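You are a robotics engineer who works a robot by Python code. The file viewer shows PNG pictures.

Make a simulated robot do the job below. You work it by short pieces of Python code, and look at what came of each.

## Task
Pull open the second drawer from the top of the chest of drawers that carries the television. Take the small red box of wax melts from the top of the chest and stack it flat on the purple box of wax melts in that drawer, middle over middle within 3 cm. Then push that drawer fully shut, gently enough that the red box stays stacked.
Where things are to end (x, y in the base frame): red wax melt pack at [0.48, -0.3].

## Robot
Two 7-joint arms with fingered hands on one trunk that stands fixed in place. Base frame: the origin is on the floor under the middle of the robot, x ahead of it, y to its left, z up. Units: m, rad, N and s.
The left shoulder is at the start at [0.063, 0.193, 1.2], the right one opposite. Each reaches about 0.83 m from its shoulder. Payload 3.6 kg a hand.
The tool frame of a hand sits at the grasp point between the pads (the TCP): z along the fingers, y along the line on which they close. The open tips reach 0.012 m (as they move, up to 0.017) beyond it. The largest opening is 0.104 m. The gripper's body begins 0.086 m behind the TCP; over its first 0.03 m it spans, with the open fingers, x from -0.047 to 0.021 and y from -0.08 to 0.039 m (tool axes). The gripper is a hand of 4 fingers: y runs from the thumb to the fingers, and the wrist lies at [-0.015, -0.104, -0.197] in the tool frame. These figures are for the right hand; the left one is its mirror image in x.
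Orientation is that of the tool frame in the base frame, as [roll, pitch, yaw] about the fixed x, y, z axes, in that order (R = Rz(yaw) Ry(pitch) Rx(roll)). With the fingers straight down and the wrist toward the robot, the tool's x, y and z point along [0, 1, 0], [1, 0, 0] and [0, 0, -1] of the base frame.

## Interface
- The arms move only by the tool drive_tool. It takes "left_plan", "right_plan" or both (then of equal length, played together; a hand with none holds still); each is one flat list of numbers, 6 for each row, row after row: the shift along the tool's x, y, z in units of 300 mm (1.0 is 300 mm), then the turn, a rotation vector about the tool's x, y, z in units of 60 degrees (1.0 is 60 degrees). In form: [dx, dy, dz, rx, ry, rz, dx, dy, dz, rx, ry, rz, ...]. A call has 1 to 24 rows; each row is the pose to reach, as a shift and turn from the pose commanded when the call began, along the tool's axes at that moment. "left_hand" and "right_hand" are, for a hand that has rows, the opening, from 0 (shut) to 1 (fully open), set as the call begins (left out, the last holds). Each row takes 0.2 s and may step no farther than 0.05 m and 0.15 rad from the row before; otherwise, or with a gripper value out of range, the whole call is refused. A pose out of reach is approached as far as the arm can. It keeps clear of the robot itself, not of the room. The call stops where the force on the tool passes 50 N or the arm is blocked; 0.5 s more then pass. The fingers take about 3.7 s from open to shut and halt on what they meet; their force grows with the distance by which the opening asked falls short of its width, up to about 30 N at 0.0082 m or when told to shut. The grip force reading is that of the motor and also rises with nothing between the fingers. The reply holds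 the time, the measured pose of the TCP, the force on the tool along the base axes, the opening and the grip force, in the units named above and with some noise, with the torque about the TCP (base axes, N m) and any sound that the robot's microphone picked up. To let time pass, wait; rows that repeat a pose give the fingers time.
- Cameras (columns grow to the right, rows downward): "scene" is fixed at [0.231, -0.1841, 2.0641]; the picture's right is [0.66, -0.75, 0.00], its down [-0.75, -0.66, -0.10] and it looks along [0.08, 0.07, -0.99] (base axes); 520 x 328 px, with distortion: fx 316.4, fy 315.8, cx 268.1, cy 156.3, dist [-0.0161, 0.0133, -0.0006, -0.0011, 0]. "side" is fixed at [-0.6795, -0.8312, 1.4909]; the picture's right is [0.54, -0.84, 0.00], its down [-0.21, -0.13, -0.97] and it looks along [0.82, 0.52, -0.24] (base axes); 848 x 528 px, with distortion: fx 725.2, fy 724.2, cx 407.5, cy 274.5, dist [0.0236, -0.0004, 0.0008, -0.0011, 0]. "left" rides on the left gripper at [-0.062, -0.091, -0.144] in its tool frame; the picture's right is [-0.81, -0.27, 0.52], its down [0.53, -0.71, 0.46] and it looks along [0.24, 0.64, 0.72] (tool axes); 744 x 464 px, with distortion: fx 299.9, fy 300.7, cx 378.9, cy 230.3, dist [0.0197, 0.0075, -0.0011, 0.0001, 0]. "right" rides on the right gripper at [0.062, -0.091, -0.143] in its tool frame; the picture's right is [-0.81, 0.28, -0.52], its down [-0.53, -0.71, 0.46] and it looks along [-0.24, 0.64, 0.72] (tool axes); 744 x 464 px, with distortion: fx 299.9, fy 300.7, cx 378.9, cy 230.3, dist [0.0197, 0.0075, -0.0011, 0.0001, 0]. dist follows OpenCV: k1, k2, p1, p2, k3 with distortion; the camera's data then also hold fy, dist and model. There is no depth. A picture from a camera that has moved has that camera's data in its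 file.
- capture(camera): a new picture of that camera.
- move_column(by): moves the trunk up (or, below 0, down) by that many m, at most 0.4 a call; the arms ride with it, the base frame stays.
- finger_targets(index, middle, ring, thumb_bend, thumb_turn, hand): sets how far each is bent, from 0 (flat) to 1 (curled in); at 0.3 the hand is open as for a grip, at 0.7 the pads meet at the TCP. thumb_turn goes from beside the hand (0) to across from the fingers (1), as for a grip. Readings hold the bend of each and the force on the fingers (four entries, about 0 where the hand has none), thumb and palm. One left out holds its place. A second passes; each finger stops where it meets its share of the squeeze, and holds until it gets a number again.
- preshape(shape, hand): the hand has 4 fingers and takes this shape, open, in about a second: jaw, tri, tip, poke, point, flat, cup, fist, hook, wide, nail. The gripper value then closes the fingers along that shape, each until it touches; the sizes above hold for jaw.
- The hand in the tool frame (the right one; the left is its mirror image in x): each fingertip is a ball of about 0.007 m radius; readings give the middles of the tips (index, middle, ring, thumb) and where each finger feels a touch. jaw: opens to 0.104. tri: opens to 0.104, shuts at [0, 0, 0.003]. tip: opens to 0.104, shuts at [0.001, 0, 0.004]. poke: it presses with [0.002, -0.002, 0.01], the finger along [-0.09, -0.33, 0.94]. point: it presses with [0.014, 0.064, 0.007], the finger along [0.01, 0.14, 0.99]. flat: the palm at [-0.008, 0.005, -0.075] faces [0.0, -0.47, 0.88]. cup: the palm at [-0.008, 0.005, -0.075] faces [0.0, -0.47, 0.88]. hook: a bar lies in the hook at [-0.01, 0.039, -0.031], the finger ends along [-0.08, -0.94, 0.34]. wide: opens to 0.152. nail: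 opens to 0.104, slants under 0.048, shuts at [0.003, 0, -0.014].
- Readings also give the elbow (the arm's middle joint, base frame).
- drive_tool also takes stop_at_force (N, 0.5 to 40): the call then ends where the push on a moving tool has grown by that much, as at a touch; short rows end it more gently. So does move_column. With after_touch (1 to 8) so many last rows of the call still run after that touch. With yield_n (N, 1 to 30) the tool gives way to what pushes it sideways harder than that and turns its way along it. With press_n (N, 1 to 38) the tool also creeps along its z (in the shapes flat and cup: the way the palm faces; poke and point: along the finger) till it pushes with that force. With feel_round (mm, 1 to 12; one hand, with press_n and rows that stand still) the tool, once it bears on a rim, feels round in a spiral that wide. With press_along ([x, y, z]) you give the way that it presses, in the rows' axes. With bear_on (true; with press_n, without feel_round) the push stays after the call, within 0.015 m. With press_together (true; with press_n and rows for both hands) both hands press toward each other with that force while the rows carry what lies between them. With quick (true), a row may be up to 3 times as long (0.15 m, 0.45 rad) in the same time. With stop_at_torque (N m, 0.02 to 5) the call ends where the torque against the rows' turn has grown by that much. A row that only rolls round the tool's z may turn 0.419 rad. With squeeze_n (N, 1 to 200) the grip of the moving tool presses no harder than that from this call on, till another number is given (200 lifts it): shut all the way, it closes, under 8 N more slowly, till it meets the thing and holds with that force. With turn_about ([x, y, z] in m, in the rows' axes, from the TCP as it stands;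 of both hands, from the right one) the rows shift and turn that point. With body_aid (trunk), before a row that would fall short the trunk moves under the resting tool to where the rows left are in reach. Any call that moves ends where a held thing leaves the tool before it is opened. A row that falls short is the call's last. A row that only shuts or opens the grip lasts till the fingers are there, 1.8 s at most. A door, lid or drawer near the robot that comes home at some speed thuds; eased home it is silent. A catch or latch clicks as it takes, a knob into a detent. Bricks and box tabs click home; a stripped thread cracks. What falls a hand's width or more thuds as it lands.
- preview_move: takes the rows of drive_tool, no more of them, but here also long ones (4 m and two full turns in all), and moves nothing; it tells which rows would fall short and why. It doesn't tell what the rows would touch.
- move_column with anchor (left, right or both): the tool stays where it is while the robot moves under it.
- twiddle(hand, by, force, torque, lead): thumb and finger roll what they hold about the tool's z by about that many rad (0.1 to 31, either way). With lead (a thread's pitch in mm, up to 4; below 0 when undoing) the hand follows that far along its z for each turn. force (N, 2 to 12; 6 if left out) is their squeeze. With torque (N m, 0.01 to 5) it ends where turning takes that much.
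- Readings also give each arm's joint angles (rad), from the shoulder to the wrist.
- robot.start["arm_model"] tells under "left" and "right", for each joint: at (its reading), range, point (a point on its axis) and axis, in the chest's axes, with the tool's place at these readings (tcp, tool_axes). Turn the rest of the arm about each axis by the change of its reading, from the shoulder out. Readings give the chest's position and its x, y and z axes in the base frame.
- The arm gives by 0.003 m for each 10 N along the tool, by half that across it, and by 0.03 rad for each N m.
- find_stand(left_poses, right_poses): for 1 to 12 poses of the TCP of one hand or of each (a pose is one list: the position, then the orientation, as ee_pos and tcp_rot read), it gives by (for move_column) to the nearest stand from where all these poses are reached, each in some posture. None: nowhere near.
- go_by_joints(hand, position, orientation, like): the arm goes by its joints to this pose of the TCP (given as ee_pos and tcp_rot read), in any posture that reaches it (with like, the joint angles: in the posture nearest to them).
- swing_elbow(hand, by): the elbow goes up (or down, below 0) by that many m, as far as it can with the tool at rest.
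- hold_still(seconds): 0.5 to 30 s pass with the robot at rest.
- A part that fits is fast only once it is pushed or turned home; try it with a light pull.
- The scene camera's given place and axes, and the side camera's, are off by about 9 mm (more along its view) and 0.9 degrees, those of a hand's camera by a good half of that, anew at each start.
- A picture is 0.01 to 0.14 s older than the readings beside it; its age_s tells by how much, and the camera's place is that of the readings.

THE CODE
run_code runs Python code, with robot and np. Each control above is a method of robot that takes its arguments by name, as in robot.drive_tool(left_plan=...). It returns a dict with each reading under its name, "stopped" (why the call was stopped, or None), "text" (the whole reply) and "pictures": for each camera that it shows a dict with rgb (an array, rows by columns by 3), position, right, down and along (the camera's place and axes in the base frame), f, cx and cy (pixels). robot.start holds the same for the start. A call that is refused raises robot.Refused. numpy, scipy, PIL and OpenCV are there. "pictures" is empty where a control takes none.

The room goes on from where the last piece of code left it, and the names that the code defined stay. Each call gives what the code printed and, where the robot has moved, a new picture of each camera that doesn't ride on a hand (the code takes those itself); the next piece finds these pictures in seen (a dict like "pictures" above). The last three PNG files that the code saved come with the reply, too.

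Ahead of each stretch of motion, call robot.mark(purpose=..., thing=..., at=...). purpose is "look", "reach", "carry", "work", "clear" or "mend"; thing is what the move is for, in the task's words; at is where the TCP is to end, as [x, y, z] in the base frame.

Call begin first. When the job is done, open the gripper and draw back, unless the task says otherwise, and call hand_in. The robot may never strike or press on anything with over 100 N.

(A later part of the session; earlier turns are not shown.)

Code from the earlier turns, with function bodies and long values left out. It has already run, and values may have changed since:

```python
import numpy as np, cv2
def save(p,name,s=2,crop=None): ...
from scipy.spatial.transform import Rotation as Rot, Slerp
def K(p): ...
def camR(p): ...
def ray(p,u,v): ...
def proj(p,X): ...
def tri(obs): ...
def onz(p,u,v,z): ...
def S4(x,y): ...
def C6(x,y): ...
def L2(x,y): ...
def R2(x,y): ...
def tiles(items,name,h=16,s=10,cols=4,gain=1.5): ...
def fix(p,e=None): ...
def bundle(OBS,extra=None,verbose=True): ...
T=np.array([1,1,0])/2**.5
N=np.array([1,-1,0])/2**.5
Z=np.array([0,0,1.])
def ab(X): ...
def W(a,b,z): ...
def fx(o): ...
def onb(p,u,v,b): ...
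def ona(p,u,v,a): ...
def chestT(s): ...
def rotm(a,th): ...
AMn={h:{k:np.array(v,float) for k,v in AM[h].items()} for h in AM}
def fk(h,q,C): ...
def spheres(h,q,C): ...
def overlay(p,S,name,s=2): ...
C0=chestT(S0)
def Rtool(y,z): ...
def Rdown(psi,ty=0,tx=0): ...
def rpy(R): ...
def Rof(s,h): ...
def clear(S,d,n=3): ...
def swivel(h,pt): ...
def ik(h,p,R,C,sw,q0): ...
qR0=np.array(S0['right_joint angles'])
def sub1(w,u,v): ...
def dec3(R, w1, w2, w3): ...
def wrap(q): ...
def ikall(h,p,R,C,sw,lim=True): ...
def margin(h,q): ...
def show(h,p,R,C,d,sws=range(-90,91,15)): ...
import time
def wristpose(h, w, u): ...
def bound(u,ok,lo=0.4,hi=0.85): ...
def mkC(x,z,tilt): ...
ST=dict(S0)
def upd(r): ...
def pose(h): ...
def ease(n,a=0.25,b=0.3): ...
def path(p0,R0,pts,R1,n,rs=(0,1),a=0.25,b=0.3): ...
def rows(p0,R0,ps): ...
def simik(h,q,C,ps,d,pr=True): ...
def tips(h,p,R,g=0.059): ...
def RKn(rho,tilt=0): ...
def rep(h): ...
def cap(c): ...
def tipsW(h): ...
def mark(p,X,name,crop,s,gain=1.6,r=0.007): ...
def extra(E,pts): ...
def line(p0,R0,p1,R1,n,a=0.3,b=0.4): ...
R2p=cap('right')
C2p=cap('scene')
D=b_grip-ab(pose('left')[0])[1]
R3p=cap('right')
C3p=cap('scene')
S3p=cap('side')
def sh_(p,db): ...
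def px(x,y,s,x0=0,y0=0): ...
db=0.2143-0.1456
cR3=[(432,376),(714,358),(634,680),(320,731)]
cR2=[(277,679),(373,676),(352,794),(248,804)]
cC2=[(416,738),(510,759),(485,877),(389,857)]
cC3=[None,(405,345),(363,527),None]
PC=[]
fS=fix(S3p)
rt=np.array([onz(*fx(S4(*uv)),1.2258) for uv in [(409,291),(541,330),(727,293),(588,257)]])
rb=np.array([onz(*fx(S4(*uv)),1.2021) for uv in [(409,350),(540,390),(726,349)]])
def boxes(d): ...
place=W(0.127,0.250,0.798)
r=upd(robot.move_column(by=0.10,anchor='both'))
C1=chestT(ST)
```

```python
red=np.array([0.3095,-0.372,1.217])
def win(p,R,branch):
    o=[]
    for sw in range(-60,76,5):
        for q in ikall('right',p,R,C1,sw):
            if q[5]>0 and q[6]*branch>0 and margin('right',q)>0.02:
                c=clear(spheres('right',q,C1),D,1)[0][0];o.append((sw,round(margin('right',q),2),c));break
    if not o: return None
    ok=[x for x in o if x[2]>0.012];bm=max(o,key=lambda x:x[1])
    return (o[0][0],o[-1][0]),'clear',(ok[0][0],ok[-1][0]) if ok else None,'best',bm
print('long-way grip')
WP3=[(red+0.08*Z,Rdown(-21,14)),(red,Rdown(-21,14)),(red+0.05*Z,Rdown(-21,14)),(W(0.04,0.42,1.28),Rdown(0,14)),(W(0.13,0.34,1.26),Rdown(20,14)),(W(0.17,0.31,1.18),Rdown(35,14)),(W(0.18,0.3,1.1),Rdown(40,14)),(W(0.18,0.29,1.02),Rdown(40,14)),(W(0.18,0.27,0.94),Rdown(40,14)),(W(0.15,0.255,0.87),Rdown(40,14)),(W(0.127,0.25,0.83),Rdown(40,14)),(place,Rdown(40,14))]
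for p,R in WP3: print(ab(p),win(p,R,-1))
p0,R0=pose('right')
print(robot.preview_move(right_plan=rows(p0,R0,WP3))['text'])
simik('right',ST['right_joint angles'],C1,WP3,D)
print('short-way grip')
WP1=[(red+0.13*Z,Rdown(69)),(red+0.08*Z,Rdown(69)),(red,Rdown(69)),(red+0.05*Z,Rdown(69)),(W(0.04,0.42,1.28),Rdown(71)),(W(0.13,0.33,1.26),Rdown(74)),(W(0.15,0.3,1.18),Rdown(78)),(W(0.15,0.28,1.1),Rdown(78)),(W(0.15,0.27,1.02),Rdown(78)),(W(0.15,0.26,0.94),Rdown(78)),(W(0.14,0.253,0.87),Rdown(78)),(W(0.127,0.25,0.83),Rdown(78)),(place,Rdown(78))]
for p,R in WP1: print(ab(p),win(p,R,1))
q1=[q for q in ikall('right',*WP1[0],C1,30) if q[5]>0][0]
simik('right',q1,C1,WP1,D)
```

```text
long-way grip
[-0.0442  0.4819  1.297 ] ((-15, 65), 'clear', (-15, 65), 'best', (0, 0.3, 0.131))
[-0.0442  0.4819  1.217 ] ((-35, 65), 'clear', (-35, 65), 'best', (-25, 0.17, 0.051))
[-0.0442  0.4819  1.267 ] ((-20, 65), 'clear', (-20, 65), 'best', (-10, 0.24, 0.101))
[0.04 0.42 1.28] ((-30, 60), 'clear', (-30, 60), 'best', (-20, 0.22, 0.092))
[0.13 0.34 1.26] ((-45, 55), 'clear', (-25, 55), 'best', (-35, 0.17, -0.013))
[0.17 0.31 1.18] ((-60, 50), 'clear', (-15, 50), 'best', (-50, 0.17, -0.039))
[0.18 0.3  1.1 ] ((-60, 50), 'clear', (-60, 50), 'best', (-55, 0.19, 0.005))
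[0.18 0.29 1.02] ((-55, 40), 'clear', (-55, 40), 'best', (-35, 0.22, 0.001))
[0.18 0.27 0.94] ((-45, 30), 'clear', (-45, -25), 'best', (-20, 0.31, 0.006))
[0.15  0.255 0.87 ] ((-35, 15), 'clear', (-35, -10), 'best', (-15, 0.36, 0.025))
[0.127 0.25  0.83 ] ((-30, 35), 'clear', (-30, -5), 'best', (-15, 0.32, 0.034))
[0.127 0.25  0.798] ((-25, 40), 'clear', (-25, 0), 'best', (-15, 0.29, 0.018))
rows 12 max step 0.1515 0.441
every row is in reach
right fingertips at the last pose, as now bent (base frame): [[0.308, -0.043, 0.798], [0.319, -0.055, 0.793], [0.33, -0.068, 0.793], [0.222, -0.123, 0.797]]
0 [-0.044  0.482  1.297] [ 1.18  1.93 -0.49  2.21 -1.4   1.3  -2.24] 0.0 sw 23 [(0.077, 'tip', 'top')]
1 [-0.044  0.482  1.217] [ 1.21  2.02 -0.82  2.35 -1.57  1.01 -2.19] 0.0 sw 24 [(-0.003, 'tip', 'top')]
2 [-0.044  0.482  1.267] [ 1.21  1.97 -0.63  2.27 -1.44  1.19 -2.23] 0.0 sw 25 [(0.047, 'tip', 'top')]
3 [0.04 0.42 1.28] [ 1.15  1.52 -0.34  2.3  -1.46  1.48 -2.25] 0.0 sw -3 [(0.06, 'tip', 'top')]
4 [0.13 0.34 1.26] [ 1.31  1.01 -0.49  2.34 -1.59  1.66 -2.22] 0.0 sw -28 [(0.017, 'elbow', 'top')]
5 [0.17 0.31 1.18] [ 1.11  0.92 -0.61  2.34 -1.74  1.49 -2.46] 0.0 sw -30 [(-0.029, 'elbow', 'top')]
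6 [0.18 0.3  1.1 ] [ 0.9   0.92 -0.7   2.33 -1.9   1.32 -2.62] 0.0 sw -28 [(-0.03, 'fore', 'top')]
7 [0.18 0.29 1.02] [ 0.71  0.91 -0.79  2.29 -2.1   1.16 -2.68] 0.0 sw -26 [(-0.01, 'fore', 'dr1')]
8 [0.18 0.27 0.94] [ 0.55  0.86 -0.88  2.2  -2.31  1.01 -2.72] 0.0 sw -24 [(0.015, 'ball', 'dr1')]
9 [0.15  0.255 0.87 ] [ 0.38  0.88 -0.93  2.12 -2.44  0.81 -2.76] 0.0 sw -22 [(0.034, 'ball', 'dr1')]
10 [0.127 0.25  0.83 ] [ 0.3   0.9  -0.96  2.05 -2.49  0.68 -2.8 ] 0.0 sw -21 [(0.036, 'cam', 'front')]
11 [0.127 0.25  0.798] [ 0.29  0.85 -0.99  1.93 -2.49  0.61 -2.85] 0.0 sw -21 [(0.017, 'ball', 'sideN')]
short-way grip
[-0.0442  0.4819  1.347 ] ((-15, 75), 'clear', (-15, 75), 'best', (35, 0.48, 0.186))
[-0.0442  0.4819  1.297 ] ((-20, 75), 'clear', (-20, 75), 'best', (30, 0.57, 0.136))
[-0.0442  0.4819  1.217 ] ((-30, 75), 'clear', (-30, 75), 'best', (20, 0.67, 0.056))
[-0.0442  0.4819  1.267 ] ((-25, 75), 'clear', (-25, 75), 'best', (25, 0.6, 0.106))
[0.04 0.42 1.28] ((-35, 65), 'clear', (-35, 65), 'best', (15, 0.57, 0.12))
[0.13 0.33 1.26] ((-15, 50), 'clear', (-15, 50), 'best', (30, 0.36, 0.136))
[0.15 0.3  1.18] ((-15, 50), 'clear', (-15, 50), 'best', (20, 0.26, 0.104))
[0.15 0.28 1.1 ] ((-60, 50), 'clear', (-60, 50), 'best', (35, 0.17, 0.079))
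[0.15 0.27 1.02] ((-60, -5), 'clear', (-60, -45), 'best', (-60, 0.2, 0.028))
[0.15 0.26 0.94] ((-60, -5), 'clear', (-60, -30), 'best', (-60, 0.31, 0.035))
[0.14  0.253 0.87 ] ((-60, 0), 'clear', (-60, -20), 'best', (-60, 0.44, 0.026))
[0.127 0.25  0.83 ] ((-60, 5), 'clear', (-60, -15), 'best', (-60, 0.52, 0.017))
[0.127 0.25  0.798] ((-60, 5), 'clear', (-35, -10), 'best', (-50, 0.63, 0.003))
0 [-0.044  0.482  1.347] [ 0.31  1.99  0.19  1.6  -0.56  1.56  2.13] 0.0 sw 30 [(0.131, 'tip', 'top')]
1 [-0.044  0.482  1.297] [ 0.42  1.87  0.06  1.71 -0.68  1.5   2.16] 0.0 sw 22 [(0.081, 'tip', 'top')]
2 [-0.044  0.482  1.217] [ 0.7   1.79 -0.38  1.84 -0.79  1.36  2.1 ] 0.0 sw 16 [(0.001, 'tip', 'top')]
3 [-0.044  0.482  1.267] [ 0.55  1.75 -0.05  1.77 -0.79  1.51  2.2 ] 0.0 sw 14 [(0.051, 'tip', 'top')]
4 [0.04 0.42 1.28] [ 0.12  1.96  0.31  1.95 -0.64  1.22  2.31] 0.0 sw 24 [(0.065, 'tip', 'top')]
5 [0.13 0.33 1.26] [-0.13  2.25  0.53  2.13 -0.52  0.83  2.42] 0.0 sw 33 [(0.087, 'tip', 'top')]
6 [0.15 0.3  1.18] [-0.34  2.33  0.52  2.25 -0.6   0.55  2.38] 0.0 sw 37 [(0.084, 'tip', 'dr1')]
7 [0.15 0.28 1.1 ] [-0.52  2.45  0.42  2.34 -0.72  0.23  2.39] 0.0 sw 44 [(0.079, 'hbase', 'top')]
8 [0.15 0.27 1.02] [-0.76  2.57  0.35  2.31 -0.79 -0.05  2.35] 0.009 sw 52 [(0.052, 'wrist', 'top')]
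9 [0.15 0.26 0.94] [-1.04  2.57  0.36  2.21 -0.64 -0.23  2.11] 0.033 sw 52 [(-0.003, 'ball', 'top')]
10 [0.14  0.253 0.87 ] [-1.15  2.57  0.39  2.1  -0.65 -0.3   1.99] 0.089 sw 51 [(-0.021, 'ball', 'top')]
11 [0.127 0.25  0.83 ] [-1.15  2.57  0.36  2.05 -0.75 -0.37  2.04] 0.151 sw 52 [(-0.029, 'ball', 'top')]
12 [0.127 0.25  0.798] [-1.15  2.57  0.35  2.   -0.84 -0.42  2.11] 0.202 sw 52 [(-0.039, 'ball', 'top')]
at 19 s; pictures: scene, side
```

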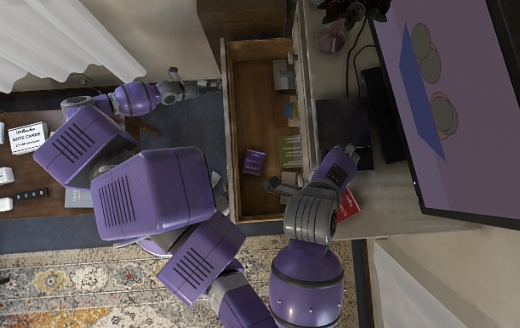

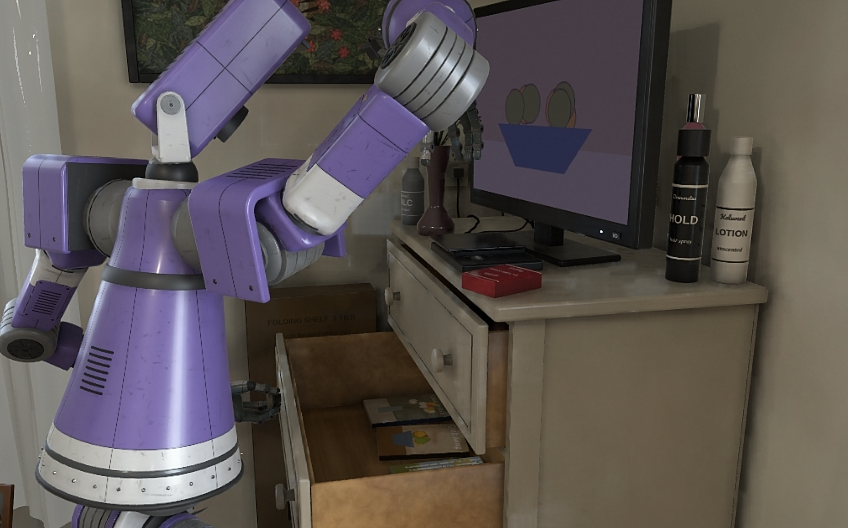

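```python
from scipy.optimize import minimize
MAB=np.stack([T,N,Z])
def fkv(h,Q,C):
    m=AMn[h];n=len(Q);R=np.tile(C[:3,:3],(n,1,1));t=np.tile(C[:3,3],(n,1));pt=[]
    for i in range(7):
        pt.append(R@m['point'][i]+t)
        Ri=Rot.from_rotvec(np.outer(Q[:,i]-m['at'][i],m['axis'][i])).as_matrix()
        t=t+np.einsum('nij,nj->ni',R,m['point'][i]-Ri@m['point'][i]);R=R@Ri
    return R@m['tcp']+t,R@m['tool_axes'].T,np.stack(pt,1)
def nrm(v): return v/np.linalg.norm(v,axis=-1,keepdims=True)
def toolsph(long,held=True):
    g=0.058 if long else 0.045
    S=[('palm',(-0.012,-0.015,-0.095),0.036),('palm',(-0.012,0.015,-0.075),0.034),('cam',(0.064,-0.097,-0.150),0.018),
       ('fing',(0.008,g+.004,-0.025),0.012),('fing',(-0.032,g+.004,-0.028),0.012),('fing',(0,-g,-0.02),0.012)]
    if held:
        hx,hy=(0.037,0.049) if long else (0.049,0.037)
        S+=[('box',(sx*(hx-.008),sy*(hy-.008),0.003),0.016) for sx in(-1,0,1) for sy in(-1,1)]
    return S
def sphv(Q,C,TS):
    p,R,pt=fkv('right',Q,C);u=nrm(pt[:,2]-pt[:,1]);f=nrm(pt[:,4]-pt[:,5]);g=nrm(pt[:,6]-pt[:,5])
    S=[('upper',pt[:,1]+u*s,0.048) for s in(0.2,0.25)]+[('elbow',pt[:,3],0.065),('ball',pt[:,5]+f*0.112,0.061)]+[('fore',pt[:,5]+f*s,0.045) for s in(0.06,0.17,0.2,0.235)]
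    S+=[('wrist',pt[:,5],0.048),('hbase',pt[:,5]+g*0.06,0.04),('hbase',pt[:,5]+g*0.1,0.036)]+[(nm,p+R@np.array(v),r) for nm,v,r in TS]
    return [s[0] for s in S],np.stack([s[1] for s in S],1),np.array([s[2] for s in S]),p,R
def clearv(Q,C,TS,skip=()):
    nm,X,r,p,R=sphv(Q,C,TS);B=boxes(D);B['dvd']=(np.array([0.047,0.447,1.2]),np.array([0.256,0.59,1.226]))
    lo=np.array([b[0] for b in B.values()]);hi=np.array([b[1] for b in B.values()])
    Y=(X@MAB.T)[:,:,None,:];dd=np.maximum(lo-Y,Y-hi)
    d=np.linalg.norm(np.maximum(dd,0),axis=-1)+np.minimum(dd.max(-1),0)-r[None,:,None]
    # self: trunk cone, shoulder cover, head ; TV plane
    Xc=(X-C[:3,3])@C[:3,:3]
    cone=np.hypot(Xc[...,0]+0.02,Xc[...,1])-np.clip(0.07-0.24*Xc[...,2],0.07,0.15)+np.maximum(Xc[...,2]-0.08,0)
    shd=np.linalg.norm(Xc-[0.02,-0.18,0],axis=-1)-0.115
    head=np.linalg.norm(Xc-[0.08,0,0.22],axis=-1)-0.15
    tv=-((X[...,0]-0.4785)*0.809-(X[...,1]+0.4696)*0.587)
    ex=np.stack([cone,shd,head,tv],-1)-r[None,:,None];ex[:,:2,1]=1
    d=np.concatenate([d,ex],-1);names=list(B)+['cone','shoulder','head','tv']
    for a_,b_ in skip: d[:,[i for i,x in enumerate(nm) if x==a_],names.index(b_)]=1
    return d,nm,names,p,R
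def report(Q,C,TS,skip=()):
    d,nm,names,p,R=clearv(Q,C,TS,skip)
    for i in range(len(Q)):
        k=np.unravel_index(d[i].argmin(),d[i].shape)
        print(ab(p[i]).round(3),Q[i].round(2),'sw',round(swivel('right',fk('right',Q[i],C)[2])),'tilt',round(np.degrees(np.arccos(np.clip(-R[i][2,2],-1,1)))),round(d[i].min(),3),nm[k[0]],names[k[1]])
def pickq(p,R,sw,branch,near=None):
    qs=[q for q in ikall('right',p,R,C1,sw,lim=False) if q[5]>0]
    if not qs: return None
    for q in qs:
        if q[6]*branch<0: q[6]+=2*np.pi*branch
        if q[4]>1.5: q[4]-=2*np.pi
    return min(qs,key=lambda q:abs(q[0]-0.6)+abs(q[2]+0.5))
def cma(f,x0,sd,it=40,n=40,seed=0):
    g=np.random.default_rng(seed);m=np.array(x0,float);Cv=np.diag(np.array(sd,float)**2);best=(f(m),m)
    for i in range(it):
        X=g.multivariate_normal(m,Cv,n);v=np.array([f(x) for x in X]);o=np.argsort(v)[:n//4]
        if v[o[0]]<best[0]: best=(v[o[0]],X[o[0]])
        Y=X[o]-m;Cv=0.7*Cv+0.3*Y.T@Y/len(o);m=X[o].mean(0)
    return best
def lin(a,b,n=20): return a+np.linspace(0,1,n)[:,None]*(b-a)
RES={}
for long,br,psi0,ty,psi1,sw1 in ((True,-1,-21,14,40,-15),(False,1,69,0,78,-22)):
    TS=toolsph(long);qP=pickq(place,Rdown(psi1,ty),sw1,br)
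    def build(x):
        qA=pickq(red+W(x[0],x[1],0.07),Rdown(psi0,ty),x[2],br);qB=pickq(W(*x[3:6]),Rdown(x[6],x[7],x[8]),x[9],br);return qA,qB
    def f(x):
        qA,qB=build(x)
        if qA is None or qB is None: return 1
        d=clearv(lin(qA,qB),C1,TS)[0].min();d2=clearv(lin(qB,qP,10),C1,TS,[('box','front')])[0].min()
        return -min(d,0.05)-min(d2,0.025)+0.3*max(0,0.15-margin('right',qA))+0.3*max(0,0.15-margin('right',qB))+0.03*np.hypot(x[0],x[1])+0.0001*(abs(x[7]-ty)+abs(x[8])+abs(x[6]-psi1))
    t0=time.time();v,x=cma(f,[0,0,0,0.13,0.25,1.0,psi1,ty,0,-50],[.02,.02,12,.03,.03,.03,8,6,6,10],it=45)
    print('long' if long else 'short',v,x.round(3),time.time()-t0);qA,qB=build(x);RES[long]=(x,qA,qB,qP)
    report(lin(qA,qB,10),C1,TS);report(lin(qB,qP,6),C1,TS)
```

```text
long 0.0019001324249966669 [ -0.033  -0.044  22.561   0.162   0.241   1.093  27.407  52.228 -10.115 -65.636] 6.517966270446777
[-0.077  0.438  1.287] [ 1.63  1.99 -0.8   2.36 -1.36  1.42 -2.24] sw 23 tilt 14 0.059 box top
[-0.03   0.433  1.267] [ 1.46  1.82 -0.7   2.36 -1.4   1.41 -2.3 ] sw 13 tilt 10 0.035 box dvd
[0.014 0.418 1.24 ] [ 1.29  1.65 -0.61  2.36 -1.45  1.39 -2.36] sw 4 tilt 9 -0.007 box dvd
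[0.054 0.394 1.212] [ 1.12  1.49 -0.52  2.36 -1.49  1.38 -2.43] sw -5 tilt 12 -0.016 box top
[0.088 0.364 1.184] [ 0.94  1.32 -0.43  2.36 -1.53  1.36 -2.49] sw -14 tilt 16 0.004 fing top
[0.115 0.331 1.16 ] [ 0.77  1.15 -0.34  2.36 -1.57  1.35 -2.56] sw -24 tilt 22 0.016 fore top
[0.136 0.3   1.141] [ 0.6   0.98 -0.25  2.36 -1.61  1.33 -2.62] sw -34 tilt 29 -0.015 fore top
[0.15  0.273 1.125] [ 0.43  0.82 -0.16  2.36 -1.65  1.32 -2.68] sw -44 tilt 37 -0.006 ball top
[0.159 0.253 1.11 ] [ 0.25  0.65 -0.06  2.36 -1.69  1.3  -2.75] sw -55 tilt 45 0.005 ball dr1
[0.162 0.241 1.093] [ 0.08  0.48  0.03  2.36 -1.74  1.29 -2.81] sw -66 tilt 53 0.02 wrist dr1
[0.162 0.241 1.093] [ 0.08  0.48  0.03  2.36 -1.74  1.29 -2.81] sw -66 tilt 53 0.02 wrist dr1
[0.191 0.239 1.045] [ 0.15  0.56 -0.21  2.28 -1.9   1.14 -2.79] sw -56 tilt 47 0.028 wrist dr1
[0.205 0.236 0.987] [ 0.21  0.65 -0.44  2.19 -2.06  0.99 -2.77] sw -46 tilt 40 0.022 wrist k1n
[0.199 0.236 0.922] [ 0.28  0.73 -0.68  2.11 -2.22  0.85 -2.75] sw -36 tilt 32 0.005 box front
[0.173 0.241 0.858] [ 0.34  0.81 -0.91  2.02 -2.39  0.7  -2.73] sw -25 tilt 23 0.01 box front
[0.127 0.25  0.798] [ 0.41  0.89 -1.15  1.93 -2.55  0.56 -2.71] sw -15 tilt 14 0.02 cam front
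short -0.006981090841901972 [ -0.007  -0.173  13.192   0.13    0.253   0.954  73.678  -3.503  -0.532 -31.354] 6.593104124069214
[-0.051  0.308  1.287] [ 1.58  1.82 -0.69  2.36 -0.67  1.47  2.7 ] sw 13 tilt 0 0.02 box shoulder
[-0.027  0.331  1.254] [ 1.44  1.71 -0.68  2.36 -0.84  1.43  2.72] sw 7 tilt 4 0.057 box shoulder
[-0.002  0.347  1.217] [ 1.3   1.6  -0.68  2.36 -1.01  1.4   2.73] sw 2 tilt 7 0.03 box top
[0.022 0.355 1.178] [ 1.17  1.5  -0.68  2.36 -1.18  1.37  2.74] sw -4 tilt 8 0.011 box dr1
[0.045 0.355 1.136] [ 1.03  1.39 -0.67  2.36 -1.35  1.34  2.76] sw -9 tilt 9 0.005 box dr1
[0.067 0.347 1.094] [ 0.89  1.28 -0.67  2.36 -1.52  1.31  2.77] sw -13 tilt 9 0.001 box k1n
[0.087 0.332 1.054] [ 0.75  1.18 -0.66  2.36 -1.68  1.27  2.79] sw -18 tilt 8 -0.009 fore top
[0.104 0.31  1.016] [ 0.62  1.07 -0.66  2.36 -1.85  1.24  2.8 ] sw -23 tilt 6 -0.006 ball dr1
[0.118 0.283 0.983] [ 0.48  0.96 -0.66  2.36 -2.02  1.21  2.82] sw -27 tilt 4 0.006 ball dr1
[0.13  0.253 0.954] [ 0.34  0.86 -0.65  2.36 -2.19  1.18  2.83] sw -31 tilt 4 0.007 box front
[0.13  0.253 0.954] [ 0.34  0.86 -0.65  2.36 -2.19  1.18  2.83] sw -31 tilt 4 0.007 box front
[0.135 0.251 0.925] [ 0.35  0.85 -0.72  2.27 -2.18  1.1   2.77] sw -30 tilt 2 0.006 box front
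[0.138 0.25  0.895] [ 0.36  0.84 -0.79  2.17 -2.17  1.02  2.7 ] sw -28 tilt 1 0.004 box front
[0.138 0.249 0.863] [ 0.37  0.83 -0.86  2.07 -2.15  0.94  2.64] sw -26 tilt 1 0.004 box front
[0.134 0.249 0.831] [ 0.38  0.82 -0.93  1.98 -2.14  0.86  2.58] sw -24 tilt 0 0.003 box front
[0.127 0.25  0.798] [ 0.39  0.8  -1.    1.88 -2.13  0.78  2.51] sw -22 tilt 0 0.004 box front
at 19 s; pictures: none, as the robot has not moved
```

```python
TS=toolsph(False,held=False)
def mind(q,TS,skip=()):
    d,nm,names,p,R=clearv(q[None],C1,TS,skip);k=np.unravel_index(d[0].argmin(),d[0].shape);return round(float(d.min()),3),nm[k[0]],names[k[1]]
for psi,ty in ((-180,0),(-165,0),(-152,0),(-152,8),(-152,-8),(-142,0),(-135,0),(-135,-8),(-125,0)):
    print(psi,ty)
    for z in (0.798,0.98):
        o=[]
        for sw in (0,15,30,40,50,55,60):
            qs=[q for q in ikall('right',W(0.127,0.25,z),Rdown(psi,ty),C1,sw,lim=False) if q[5]>0 and abs(q[1])<1.57]
            q=qs[0];o.append(f"{sw}: m{margin('right',q):.2f} "+'%.3f %s/%s'%mind(q,TS))
            if sw==50: q50=q
        print('   ',z,q50.round(2),' | '.join(o))
```

```text
-180 0
    0.798 [ 1.52  0.2  -2.43  1.42 -0.9   0.98  0.81] 0: m0.47 -0.031 fore/k1n | 15: m0.65 -0.030 fore/k1n | 30: m0.45 -0.028 elbow/dr1 | 40: m0.29 -0.018 fore/dr1 | 50: m0.13 -0.007 fore/dr1 | 55: m0.06 0.001 fing/front | 60: m-0.01 0.001 fing/front
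    0.98 [ 2.04  0.29 -2.44  1.87 -0.68  1.05  0.9 ] 0: m0.35 -0.050 elbow/top | 15: m0.56 -0.013 fore/dvd | 30: m0.43 0.016 ball/top | 40: m0.27 0.025 ball/dvd | 50: m0.13 0.035 ball/dvd | 55: m0.06 0.041 ball/dvd | 60: m-0.00 0.044 cam/dr1
-165 0
    0.798 [ 1.5   0.15 -2.4   1.41 -1.04  1.09  0.72] 0: m0.35 -0.020 fore/k1n | 15: m0.52 -0.019 fore/k1n | 30: m0.47 -0.021 elbow/dr1 | 40: m0.31 -0.007 elbow/dr1 | 50: m0.16 0.003 elbow/top | 55: m0.09 0.006 fing/front | 60: m0.02 0.006 fing/front
    0.98 [ 2.02  0.23 -2.39  1.86 -0.79  1.15  0.8 ] 0: m0.22 -0.047 elbow/top | 15: m0.43 -0.016 fore/dvd | 30: m0.46 0.023 fore/dvd | 40: m0.31 0.042 ball/top | 50: m0.17 0.051 fing/front | 55: m0.11 0.051 fing/front | 60: m0.04 0.051 fing/front
-152 0
    0.798 [ 1.48  0.11 -2.38  1.42 -1.17  1.18  0.64] 0: m0.25 -0.008 elbow/k1n | 15: m0.43 -0.016 fore/k1n | 30: m0.49 -0.013 elbow/dr1 | 40: m0.33 -0.003 elbow/dr1 | 50: m0.18 0.011 elbow/top | 55: m0.11 0.014 fing/front | 60: m0.04 0.014 fing/front
    0.98 [ 2.    0.19 -2.36  1.87 -0.88  1.23  0.71] 0: m0.12 -0.041 elbow/top | 15: m0.33 -0.008 fore/dvd | 30: m0.49 0.027 fore/dvd | 40: m0.34 0.053 fing/front | 50: m0.21 0.053 fing/front | 55: m0.14 0.053 fing/front | 60: m0.08 0.053 fing/front
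-152 8
    0.798 [ 1.45  0.06 -2.36  1.4  -1.27  1.26  0.81] 0: m0.17 -0.004 elbow/k1n | 15: m0.34 -0.005 elbow/k1n | 30: m0.51 -0.001 elbow/dr1 | 40: m0.35 0.005 elbow/dr1 | 50: m0.21 0.010 fing/front | 55: m0.14 0.010 fing/front | 60: m0.07 0.010 fing/front
    0.98 [ 1.97  0.14 -2.32  1.86 -0.96  1.3   0.88] 0: m0.03 -0.029 elbow/top | 15: m0.25 -0.014 elbow/dvd | 30: m0.45 0.023 elbow/dvd | 40: m0.38 0.048 fing/front | 50: m0.25 0.048 fing/front | 55: m0.19 0.048 fing/front | 60: m0.13 0.048 fing/front
-152 -8
    0.798 [ 1.5   0.16 -2.41  1.41 -1.05  1.12  0.45] 0: m0.32 -0.022 fore/k1n | 15: m0.49 -0.019 elbow/dr1 | 30: m0.47 -0.022 elbow/dr1 | 40: m0.31 -0.009 elbow/top | 50: m0.16 0.002 elbow/top | 55: m0.09 0.010 elbow/top | 60: m0.01 0.018 fing/front
    0.98 [ 2.02  0.24 -2.4   1.86 -0.8   1.18  0.53] 0: m0.19 -0.048 elbow/top | 15: m0.40 -0.016 fore/dvd | 30: m0.46 0.022 fore/dvd | 40: m0.31 0.040 ball/top | 50: m0.17 0.049 cam/dr1 | 55: m0.10 0.049 cam/dr1 | 60: m0.04 0.049 cam/dr1
-142 0
    0.798 [ 1.47  0.09 -2.37  1.44 -1.27  1.24  0.59] 0: m0.18 -0.006 elbow/k1n | 15: m0.36 -0.011 fore/k1n | 30: m0.50 -0.008 elbow/dr1 | 40: m0.34 0.000 elbow/dr1 | 50: m0.20 0.016 elbow/top | 55: m0.13 0.021 fing/front | 60: m0.06 0.021 fing/front
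    0.98 [ 1.99  0.16 -2.33  1.89 -0.97  1.29  0.65] 0: m0.04 -0.035 elbow/top | 15: m0.26 -0.010 elbow/dvd | 30: m0.46 0.027 elbow/dvd | 40: m0.36 0.056 fing/front | 50: m0.23 0.056 fing/front | 55: m0.17 0.056 fing/front | 60: m0.11 0.056 fing/front
-135 0
    0.798 [ 1.46  0.08 -2.36  1.45 -1.35  1.28  0.55] 0: m0.14 -0.004 elbow/k1n | 15: m0.31 -0.007 elbow/k1n | 30: m0.49 -0.005 elbow/dr1 | 40: m0.35 0.002 elbow/dr1 | 50: m0.21 0.016 hbase/front | 55: m0.14 0.016 hbase/front | 60: m0.07 0.016 hbase/front
    0.98 [ 1.98  0.14 -2.32  1.9  -1.03  1.32  0.61] 0: m-0.01 -0.031 elbow/top | 15: m0.21 -0.013 elbow/dvd | 30: m0.42 0.025 elbow/dvd | 40: m0.38 0.059 fing/front | 50: m0.25 0.059 fing/front | 55: m0.19 0.059 fing/front | 60: m0.13 0.059 fing/front
-135 -8
    0.798 [ 1.48  0.11 -2.38  1.42 -1.23  1.23  0.35] 0: m0.20 -0.007 elbow/k1n | 15: m0.37 -0.015 fore/k1n | 30: m0.49 -0.013 elbow/dr1 | 40: m0.33 -0.003 elbow/dr1 | 50: m0.19 0.011 elbow/top | 55: m0.12 0.019 elbow/top | 60: m0.05 0.028 elbow/top
    0.98 [ 2.    0.18 -2.35  1.87 -0.93  1.28  0.42] 0: m0.06 -0.040 elbow/top | 15: m0.27 -0.007 fore/dvd | 30: m0.47 0.028 fore/dvd | 40: m0.35 0.054 fore/dvd | 50: m0.21 0.065 fing/front | 55: m0.15 0.065 fing/front | 60: m0.09 0.065 fing/front
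-125 0
    0.798 [ 1.45  0.07 -2.34  1.49 -1.46  1.33  0.49] 0: m0.08 0.001 elbow/k1n | 15: m0.25 -0.008 elbow/k1n | 30: m0.43 -0.000 elbow/dr1 | 40: m0.36 0.004 hbase/front | 50: m0.22 0.004 hbase/front | 55: m0.15 0.004 hbase/front | 60: m0.09 0.004 hbase/front
    0.98 [ 1.97  0.12 -2.29  1.94 -1.12  1.37  0.55] 0: m-0.08 -0.028 elbow/dr1 | 15: m0.14 -0.015 elbow/dvd | 30: m0.36 0.023 elbow/dvd | 40: m0.40 0.059 elbow/dvd | 50: m0.27 0.065 fing/front | 55: m0.21 0.065 fing/front | 60: m0.16 0.062 upper/head
at 19 s; pictures: none, as the robot has not moved
```

```python
LO,HI=AMn['right']['range'].T
def softmin(d,k=300): 
    m=d.min();return m-np.log(np.mean(np.exp(-k*(d.reshape(len(d),-1).min(1)-m))))/k
RES2={}
for long,br,psi0,ty,psi1,sw1 in ((True,-1,-21,14,40,-18),(False,1,69,0,78,-28)):
    TS=toolsph(long);qE=pickq(W(0.127,0.262,0.86),Rdown(psi1,ty),sw1,br)
    def build(x):
        qA=pickq(red+W(x[0],x[1],0.06),Rdown(psi0,ty),x[2],br);return qA,x[3:10],x[10:17]
    def f(x):
        qA,qM,qB=build(x)
        if qA is None: return 1
        Q=np.vstack([lin(qA,qM,14),lin(qM,qB,10),lin(qB,qE,8)])
        d,nm,names,p,R=clearv(Q,C1,TS)
        ib=[i for i,n_ in enumerate(nm) if n_ in('box','fing','cam')];d[-8:,ib,:]+=0.015
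        dm=d.reshape(len(d),-1).min(1)
        pen=sum(np.maximum(0,0.12-np.minimum(q-LO,HI-q)).sum() for q in(qA,qM,qB))
        return -min(dm.min(),0.035)+0.5*np.maximum(0,0.04-dm).mean()+0.3*pen+0.004*np.linalg.norm(np.diff(Q,axis=0),axis=1).sum()+0.03*np.hypot(x[0],x[1])
    best=None
    for seed in range(3):
        x0=np.r_[0,0,-10,[0.3,0.8,0.3,2.35,-1.5,1.5,2.5*br],[0.2,0.7,-0.4,2.3,-2,1.1,2.7*br]]
        v,x=cma(f,x0,[.02,.02,10]+[.3]*3+[.05]+[.3]*6+[.05]+[.3]*3,it=90,n=80,seed=seed);print(long,seed,v)
        if best is None or v<best[0]: best=(v,x)
    x=best[1];qA,qM,qB=build(x);RES2[long]=(x,qA,qM,qB,qE);print(x[:3])
    report(np.vstack([lin(qA,qM,7),lin(qM,qB,6),lin(qB,qE,5)]),C1,TS)
```

```text
True 0 0.019333317235087882
True 1 0.02031605364864289
True 2 0.019397454299018176
[  0.0002   0.0002 -16.3234]
[-0.044  0.482  1.277] [ 0.3   1.28  0.72  2.25 -1.7   1.88 -2.22] sw -16 tilt 14 0.049 box top
[-0.034  0.484  1.298] [ 0.34  1.26  0.74  2.27 -1.72  1.83 -2.23] sw -17 tilt 17 0.064 box top
[-0.026  0.484  1.319] [ 0.39  1.25  0.75  2.3  -1.74  1.78 -2.24] sw -18 tilt 22 0.081 box top
[-0.019  0.482  1.342] [ 0.43  1.23  0.77  2.32 -1.75  1.73 -2.25] sw -18 tilt 27 0.099 box top
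[-0.014  0.479  1.366] [ 0.47  1.21  0.78  2.35 -1.77  1.68 -2.26] sw -19 tilt 33 0.108 ball shoulder
[-0.01   0.474  1.391] [ 0.52  1.2   0.8   2.37 -1.79  1.63 -2.27] sw -20 tilt 39 0.104 ball shoulder
[-0.008  0.467  1.415] [ 0.56  1.18  0.81  2.39 -1.81  1.59 -2.28] sw -20 tilt 45 0.1 ball shoulder
[-0.008  0.467  1.415] [ 0.56  1.18  0.81  2.39 -1.81  1.59 -2.28] sw -20 tilt 45 0.1 ball shoulder
[0.059 0.473 1.349] [ 0.54  1.03  0.56  2.39 -1.9   1.46 -2.35] sw -34 tilt 42 0.065 fore top
[0.128 0.449 1.284] [ 0.52  0.88  0.31  2.39 -1.99  1.33 -2.41] sw -45 tilt 41 0.007 box dvd
[0.193 0.393 1.228] [ 0.5   0.72  0.06  2.39 -2.08  1.2  -2.48] sw -52 tilt 43 -0.006 ball top
[0.248 0.31  1.19 ] [ 0.48  0.57 -0.19  2.39 -2.17  1.08 -2.54] sw -56 tilt 47 0.012 ball dr1
[0.285 0.206 1.176] [ 0.45  0.42 -0.44  2.39 -2.26  0.95 -2.61] sw -57 tilt 53 0.04 elbow sideN
[0.285 0.206 1.176] [ 0.45  0.42 -0.44  2.39 -2.26  0.95 -2.61] sw -57 tilt 53 0.04 elbow sideN
[0.276 0.212 1.096] [ 0.44  0.56 -0.58  2.32 -2.3   0.89 -2.64] sw -46 tilt 43 0.035 ball k1n
[0.247 0.223 1.012] [ 0.42  0.7  -0.72  2.26 -2.35  0.83 -2.68] sw -36 tilt 32 0.025 ball k1n
[0.198 0.24  0.932] [ 0.4   0.83 -0.86  2.19 -2.39  0.77 -2.71] sw -26 tilt 22 0.012 box front
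[0.127 0.262 0.86 ] [ 0.39  0.97 -0.99  2.12 -2.44  0.71 -2.75] sw -18 tilt 14 0.026 ball dr1
False 0 0.02124327416373651
False 1 0.021539706942195563
False 2 0.02125247713569506
[ -0.0007  -0.0027 -15.9868]
[-0.045  0.479  1.277] [ 0.86  1.36  0.02  1.76 -1.07  1.87  2.47] sw -16 tilt 0 0.052 box dvd
[-0.032  0.473  1.3  ] [ 0.87  1.37  0.08  1.87 -1.11  1.8   2.48] sw -15 tilt 10 0.07 box dvd
[-0.02   0.464  1.324] [ 0.89  1.38  0.15  1.97 -1.15  1.73  2.48] sw -13 tilt 19 0.087 box dvd
[-0.009  0.453  1.348] [ 0.9   1.39  0.22  2.08 -1.19  1.66  2.49] sw -12 tilt 29 0.099 box dvd
[0.    0.438 1.371] [ 0.92  1.4   0.28  2.18 -1.23  1.59  2.49] sw -11 tilt 39 0.115 box dvd
[0.008 0.421 1.393] [ 0.93  1.41  0.35  2.29 -1.28  1.53  2.5 ] sw -10 tilt 50 0.103 cam shoulder
[0.014 0.4   1.414] [ 0.94  1.43  0.42  2.39 -1.32  1.46  2.5 ] sw -9 tilt 60 0.081 cam shoulder
[0.014 0.4   1.414] [ 0.94  1.43  0.42  2.39 -1.32  1.46  2.5 ] sw -9 tilt 60 0.081 cam shoulder
[0.07  0.411 1.348] [ 0.81  1.26  0.28  2.39 -1.42  1.37  2.51] sw -20 tilt 50 0.081 box dvd
[0.121 0.398 1.276] [ 0.68  1.09  0.13  2.39 -1.53  1.27  2.52] sw -31 tilt 42 0.035 box dvd
[0.163 0.362 1.205] [ 0.55  0.92 -0.01  2.39 -1.64  1.18  2.52] sw -40 tilt 36 -0.008 fore top
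[0.196 0.305 1.145] [ 0.41  0.75 -0.15  2.39 -1.75  1.09  2.53] sw -47 tilt 35 -0.001 ball dr1
[0.221 0.233 1.103] [ 0.28  0.59 -0.29  2.39 -1.86  1.    2.53] sw -53 tilt 38 0.039 ball dr1
[0.221 0.233 1.103] [ 0.28  0.59 -0.29  2.39 -1.86  1.    2.53] sw -53 tilt 38 0.039 ball dr1
[0.216 0.236 1.043] [ 0.29  0.65 -0.42  2.31 -1.92  0.99  2.54] sw -47 tilt 29 0.032 ball k1n
[0.199 0.241 0.981] [ 0.31  0.71 -0.55  2.22 -1.98  0.99  2.54] sw -40 tilt 20 0.022 box front
[0.17  0.25  0.919] [ 0.32  0.77 -0.67  2.14 -2.04  0.98  2.54] sw -34 tilt 10 0.004 box front
[0.127 0.262 0.86 ] [ 0.34  0.83 -0.8   2.05 -2.1   0.97  2.55] sw -28 tilt 0 0.015 wrist k1n
at 19 s; pictures: none, as the robot has not moved
```

```python
from scipy.sparse import coo_matrix
from scipy.sparse.csgraph import dijkstra
import itertools
g=[np.arange(-1.0,2.5,0.1),np.arange(-0.2,2.4,0.1),np.arange(-2.4,1.7,0.1),np.array([1.5,1.7,1.9,2.05,2.2,2.3,2.38])]
G=np.stack(np.meshgrid(*g,indexing='ij'),-1);shp=G.shape[:-1];Qg=np.c_[G.reshape(-1,4),np.zeros((np.prod(shp),3))]
cl=np.zeros(len(Qg));WE=np.zeros((len(Qg),6))
for i in range(0,len(Qg),20000):
    d,nm,names,p,R=clearv(Qg[i:i+20000],C1,[]);cl[i:i+20000]=d[:,:9].reshape(len(d),-1).min(1)
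    pt=fkv('right',Qg[i:i+20000],C1)[2];WE[i:i+20000]=np.c_[pt[:,5]@MAB.T,pt[:,3]@MAB.T]
idx=np.arange(len(Qg)).reshape(shp);I=[];J=[]
for o in itertools.product((-1,0,1),repeat=4):
    if o<=(0,0,0,0): continue
    sa=tuple(slice(max(0,-k),n-max(0,k)) for k,n in zip(o,shp));sb=tuple(slice(max(0,k),n-max(0,-k)) for k,n in zip(o,shp))
    I.append(idx[sa].ravel());J.append(idx[sb].ravel())
I=np.concatenate(I);J=np.concatenate(J);wt=np.linalg.norm(WE[I,:3]-WE[J,:3],axis=1)+0.5*np.linalg.norm(WE[I,3:]-WE[J,3:],axis=1)+0.05*np.linalg.norm(Qg[I]-Qg[J],axis=1)
qS=pickq(red+0.06*Z,Rdown(-21,14),15,-1);qT=pickq(W(0.127,0.25,0.85),Rdown(40,14),-22,-1)
def node(q,th): return int(np.argmin(np.linalg.norm(Qg[:,:4]-q[:4],axis=1)+10*(cl<th)))
for th in (0.0,0.01,0.02,0.03):
    ok=(cl[I]>th)&(cl[J]>th);A=coo_matrix((wt[ok],(I[ok],J[ok])),shape=(len(Qg),)*2).tocsr()
    s_,t_=node(qS,th),node(qT,th);dist,pr=dijkstra(A,directed=False,indices=s_,return_predecessors=True)
    print('th',th,'len',dist[t_])
    if np.isfinite(dist[t_]):
        L=[t_]
        while L[-1]!=s_: L.append(pr[L[-1]])
        for k in L[::-1][::2]: print('   ',Qg[k,:4].round(2),'wrist',WE[k,:3].round(2),'elbow',WE[k,3:].round(2),round(cl[k],3))
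```

```text
th 0.0 len 0.8537306632171655
    [ 1.5  1.8 -0.8  2.3] wrist [-0.13  0.4   1.45] elbow [-0.38  0.33  1.34] 0.116
    [ 1.3   1.7  -0.9   2.38] wrist [-0.08  0.41  1.38] elbow [-0.36  0.36  1.33] 0.102
    [ 1.1   1.7  -0.9   2.38] wrist [-0.07  0.41  1.33] elbow [-0.35  0.36  1.33] 0.08
    [ 0.9   1.7  -0.9   2.38] wrist [-0.07  0.41  1.28] elbow [-0.35  0.36  1.33] 0.038
    [ 0.7   1.6  -0.8   2.38] wrist [-0.05  0.4   1.25] elbow [-0.34  0.38  1.31] 0.012
    [ 0.5   1.6  -0.6   2.38] wrist [-0.05  0.4   1.25] elbow [-0.33  0.38  1.31] 0.012
    [ 0.3   1.6  -0.5   2.38] wrist [-0.06  0.4   1.23] elbow [-0.33  0.38  1.31] 0.0
    [ 0.1   1.6  -0.3   2.38] wrist [-0.05  0.4   1.23] elbow [-0.33  0.38  1.31] 0.001
    [-0.1   1.6  -0.1   2.38] wrist [-0.05  0.4   1.23] elbow [-0.33  0.38  1.31] 0.001
    [-0.1   1.4  -0.3   2.38] wrist [-0.06  0.37  1.16] elbow [-0.34  0.37  1.24] 0.007
    [ 0.1   1.3  -0.5   2.38] wrist [-0.04  0.35  1.15] elbow [-0.33  0.37  1.21] 0.011
    [ 0.3  1.1 -0.7  2.3] wrist [-0.    0.34  1.13] elbow [-0.29  0.37  1.15] 0.006
    [ 0.3   0.9  -0.9   2.05] wrist [0.02 0.32 1.03] elbow [-0.26  0.34  1.1 ] 0.03
th 0.01 len 0.9688010938121596
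    [ 1.5  1.8 -0.8  2.3] wrist [-0.13  0.4   1.45] elbow [-0.38  0.33  1.34] 0.116
    [ 1.3   2.   -1.    2.38] wrist [-0.14  0.41  1.37] elbow [-0.4   0.29  1.37] 0.103
    [ 1.2   2.1  -1.2   2.38] wrist [-0.17  0.42  1.32] elbow [-0.41  0.26  1.38] 0.074
    [ 1.1   2.1  -1.4   2.38] wrist [-0.19  0.41  1.26] elbow [-0.41  0.27  1.39] 0.03
    [ 0.9   1.9  -1.5   2.38] wrist [-0.17  0.39  1.18] elbow [-0.38  0.32  1.36] 0.011
    [ 0.7   1.7  -1.4   2.38] wrist [-0.13  0.36  1.14] elbow [-0.35  0.36  1.32] 0.021
    [ 0.5   1.5  -1.2   2.38] wrist [-0.09  0.34  1.11] elbow [-0.33  0.38  1.26] 0.026
    [ 0.3   1.3  -1.    2.38] wrist [-0.06  0.31  1.1 ] elbow [-0.32  0.37  1.2 ] 0.039
    [ 0.3  1.1 -1.   2.3] wrist [-0.02  0.29  1.07] elbow [-0.29  0.36  1.15] 0.043
    [ 0.3   0.9  -0.9   2.05] wrist [0.02 0.32 1.03] elbow [-0.26  0.34  1.1 ] 0.03
th 0.02 len 0.9804265227938231
    [ 1.5  1.8 -0.8  2.3] wrist [-0.13  0.4   1.45] elbow [-0.38  0.33  1.34] 0.116
    [ 1.3   2.   -1.    2.38] wrist [-0.14  0.41  1.37] elbow [-0.4   0.29  1.37] 0.103
    [ 1.2   2.1  -1.2   2.38] wrist [-0.17  0.42  1.32] elbow [-0.41  0.26  1.38] 0.074
    [ 1.    2.1  -1.4   2.38] wrist [-0.19  0.4   1.24] elbow [-0.4   0.27  1.4 ] 0.026
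    [ 0.8   1.9  -1.5   2.38] wrist [-0.18  0.38  1.16] elbow [-0.38  0.33  1.37] 0.025
    [ 0.7   1.7  -1.4   2.38] wrist [-0.13  0.36  1.14] elbow [-0.35  0.36  1.32] 0.021
    [ 0.5   1.5  -1.2   2.38] wrist [-0.09  0.34  1.11] elbow [-0.33  0.38  1.26] 0.026
    [ 0.3   1.3  -1.    2.38] wrist [-0.06  0.31  1.1 ] elbow [-0.32  0.37  1.2 ] 0.039
    [ 0.3  1.1 -1.   2.3] wrist [-0.02  0.29  1.07] elbow [-0.29  0.36  1.15] 0.043
    [ 0.3   0.9  -0.9   2.05] wrist [0.02 0.32 1.03] elbow [-0.26  0.34  1.1 ] 0.03
th 0.03 len 0.9991790722850631
    [ 1.5  1.8 -0.8  2.3] wrist [-0.13  0.4   1.45] elbow [-0.38  0.33  1.34] 0.116
    [ 1.3   2.   -1.    2.38] wrist [-0.14  0.41  1.37] elbow [-0.4   0.29  1.37] 0.103
    [ 1.2   2.1  -1.2   2.38] wrist [-0.17  0.42  1.32] elbow [-0.41  0.26  1.38] 0.074
    [ 1.1   2.1  -1.4   2.38] wrist [-0.19  0.41  1.26] elbow [-0.41  0.27  1.39] 0.03
    [ 0.9   2.   -1.6   2.38] wrist [-0.2   0.38  1.18] elbow [-0.39  0.3   1.38] 0.039
    [ 0.7   1.8  -1.5   2.38] wrist [-0.17  0.36  1.13] elbow [-0.36  0.35  1.34] 0.043
    [ 0.5   1.6  -1.3   2.38] wrist [-0.12  0.34  1.11] elbow [-0.34  0.37  1.29] 0.042
    [ 0.4   1.4  -1.1   2.38] wrist [-0.07  0.32  1.1 ] elbow [-0.32  0.38  1.23] 0.033
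    [ 0.3   1.2  -0.9   2.38] wrist [-0.03  0.31  1.11] elbow [-0.3   0.37  1.18] 0.031
    [ 0.3  1.  -0.9  2.3] wrist [0.01 0.29 1.09] elbow [-0.27  0.35  1.12] 0.044
at 19 s; pictures: none, as the robot has not moved
```

```python
def follow(h,q,Cs,ps,its=3):
    q=np.array(q,float);lo,hi=AMn[h]['range'].T;out=[];err=[]
    for i,(p,R) in enumerate(ps):
        C=Cs[i] if isinstance(Cs,list) else Cs
        for it in range(its):
            pp,RR,pt,ax=fk(h,q,C);E_=R@RR.T;e=np.r_[p-pp,0.15*np.array([E_[2,1]-E_[1,2],E_[0,2]-E_[2,0],E_[1,0]-E_[0,1]])]
            J=np.vstack([np.cross(ax,pp-pt).T,ax.T*0.3])
            q=np.clip(q+J.T@np.linalg.solve(J@J.T+1e-4*np.eye(6),e),lo,hi)
        out.append(q);err.append(np.linalg.norm(e))
    return np.array(out),np.array(err)
qs=[[0.674,0.45,-0.567,1.803,0.375,-0.771,2.833],[0.785,0.171,-0.496,1.517,0.346,-0.754,2.634],[0.162,0.646,-0.185,2.082,0.658,-0.635,2.538],[-0.094,0.831,-0.054,2.143,0.792,-0.445,2.508]]
for a_,b_ in zip(qs[:-1],qs[1:]):
    A_=fk('left',a_,C0);B_=fk('left',b_,C0);q=follow('left',a_,C0,line(A_[0],A_[1],B_[0],B_[1],30))[0][-1]
    print(q.round(3),b_,swivel('left',fk('left',q,C0)[2]),swivel('left',B_[2]))
Cs=[mkC(0.063+(0.0083-0.063)*u,1.199+(1.3076-1.199)*u,0.443+(0.146-0.443)*u) for u in np.linspace(0,1,30)]
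for h,a_ in (('left',qs[-1]),('right',qR0)):
    A_=fk(h,a_,C0);q=follow(h,a_,Cs,[(A_[0],A_[1])]*30)[0][-1];print(q.round(3),ST[h+'_joint angles'],swivel(h,fk(h,q,C1)[2]))
```

```text
[ 0.844  0.262 -0.631  1.517  0.339 -0.715  2.798] [0.785, 0.171, -0.496, 1.517, 0.346, -0.754, 2.634] -52.46821641478122 -61.83245951219882
[ 0.181  0.713 -0.242  2.082  0.612 -0.592  2.64 ] [0.162, 0.646, -0.185, 2.082, 0.658, -0.635, 2.538] -48.752442175606326 -53.440601837896125
[-0.094  0.826 -0.051  2.143  0.797 -0.449  2.5  ] [-0.094, 0.831, -0.054, 2.143, 0.792, -0.445, 2.508] -46.57582132014954 -46.259719069932785
[ 0.039  0.819 -0.552  1.63   1.007 -0.149  2.303] [0.044, 0.824, -0.56, 1.632, 0.988, -0.145, 2.33] -37.10569575167881
[ 0.324  2.231  0.486  2.024 -1.064  1.263 -2.455] [0.323, 2.236, 0.483, 2.023, -1.061, 1.26, -2.457] 33.75187727443614
at 19 s; pictures: none, as the robot has not moved
```

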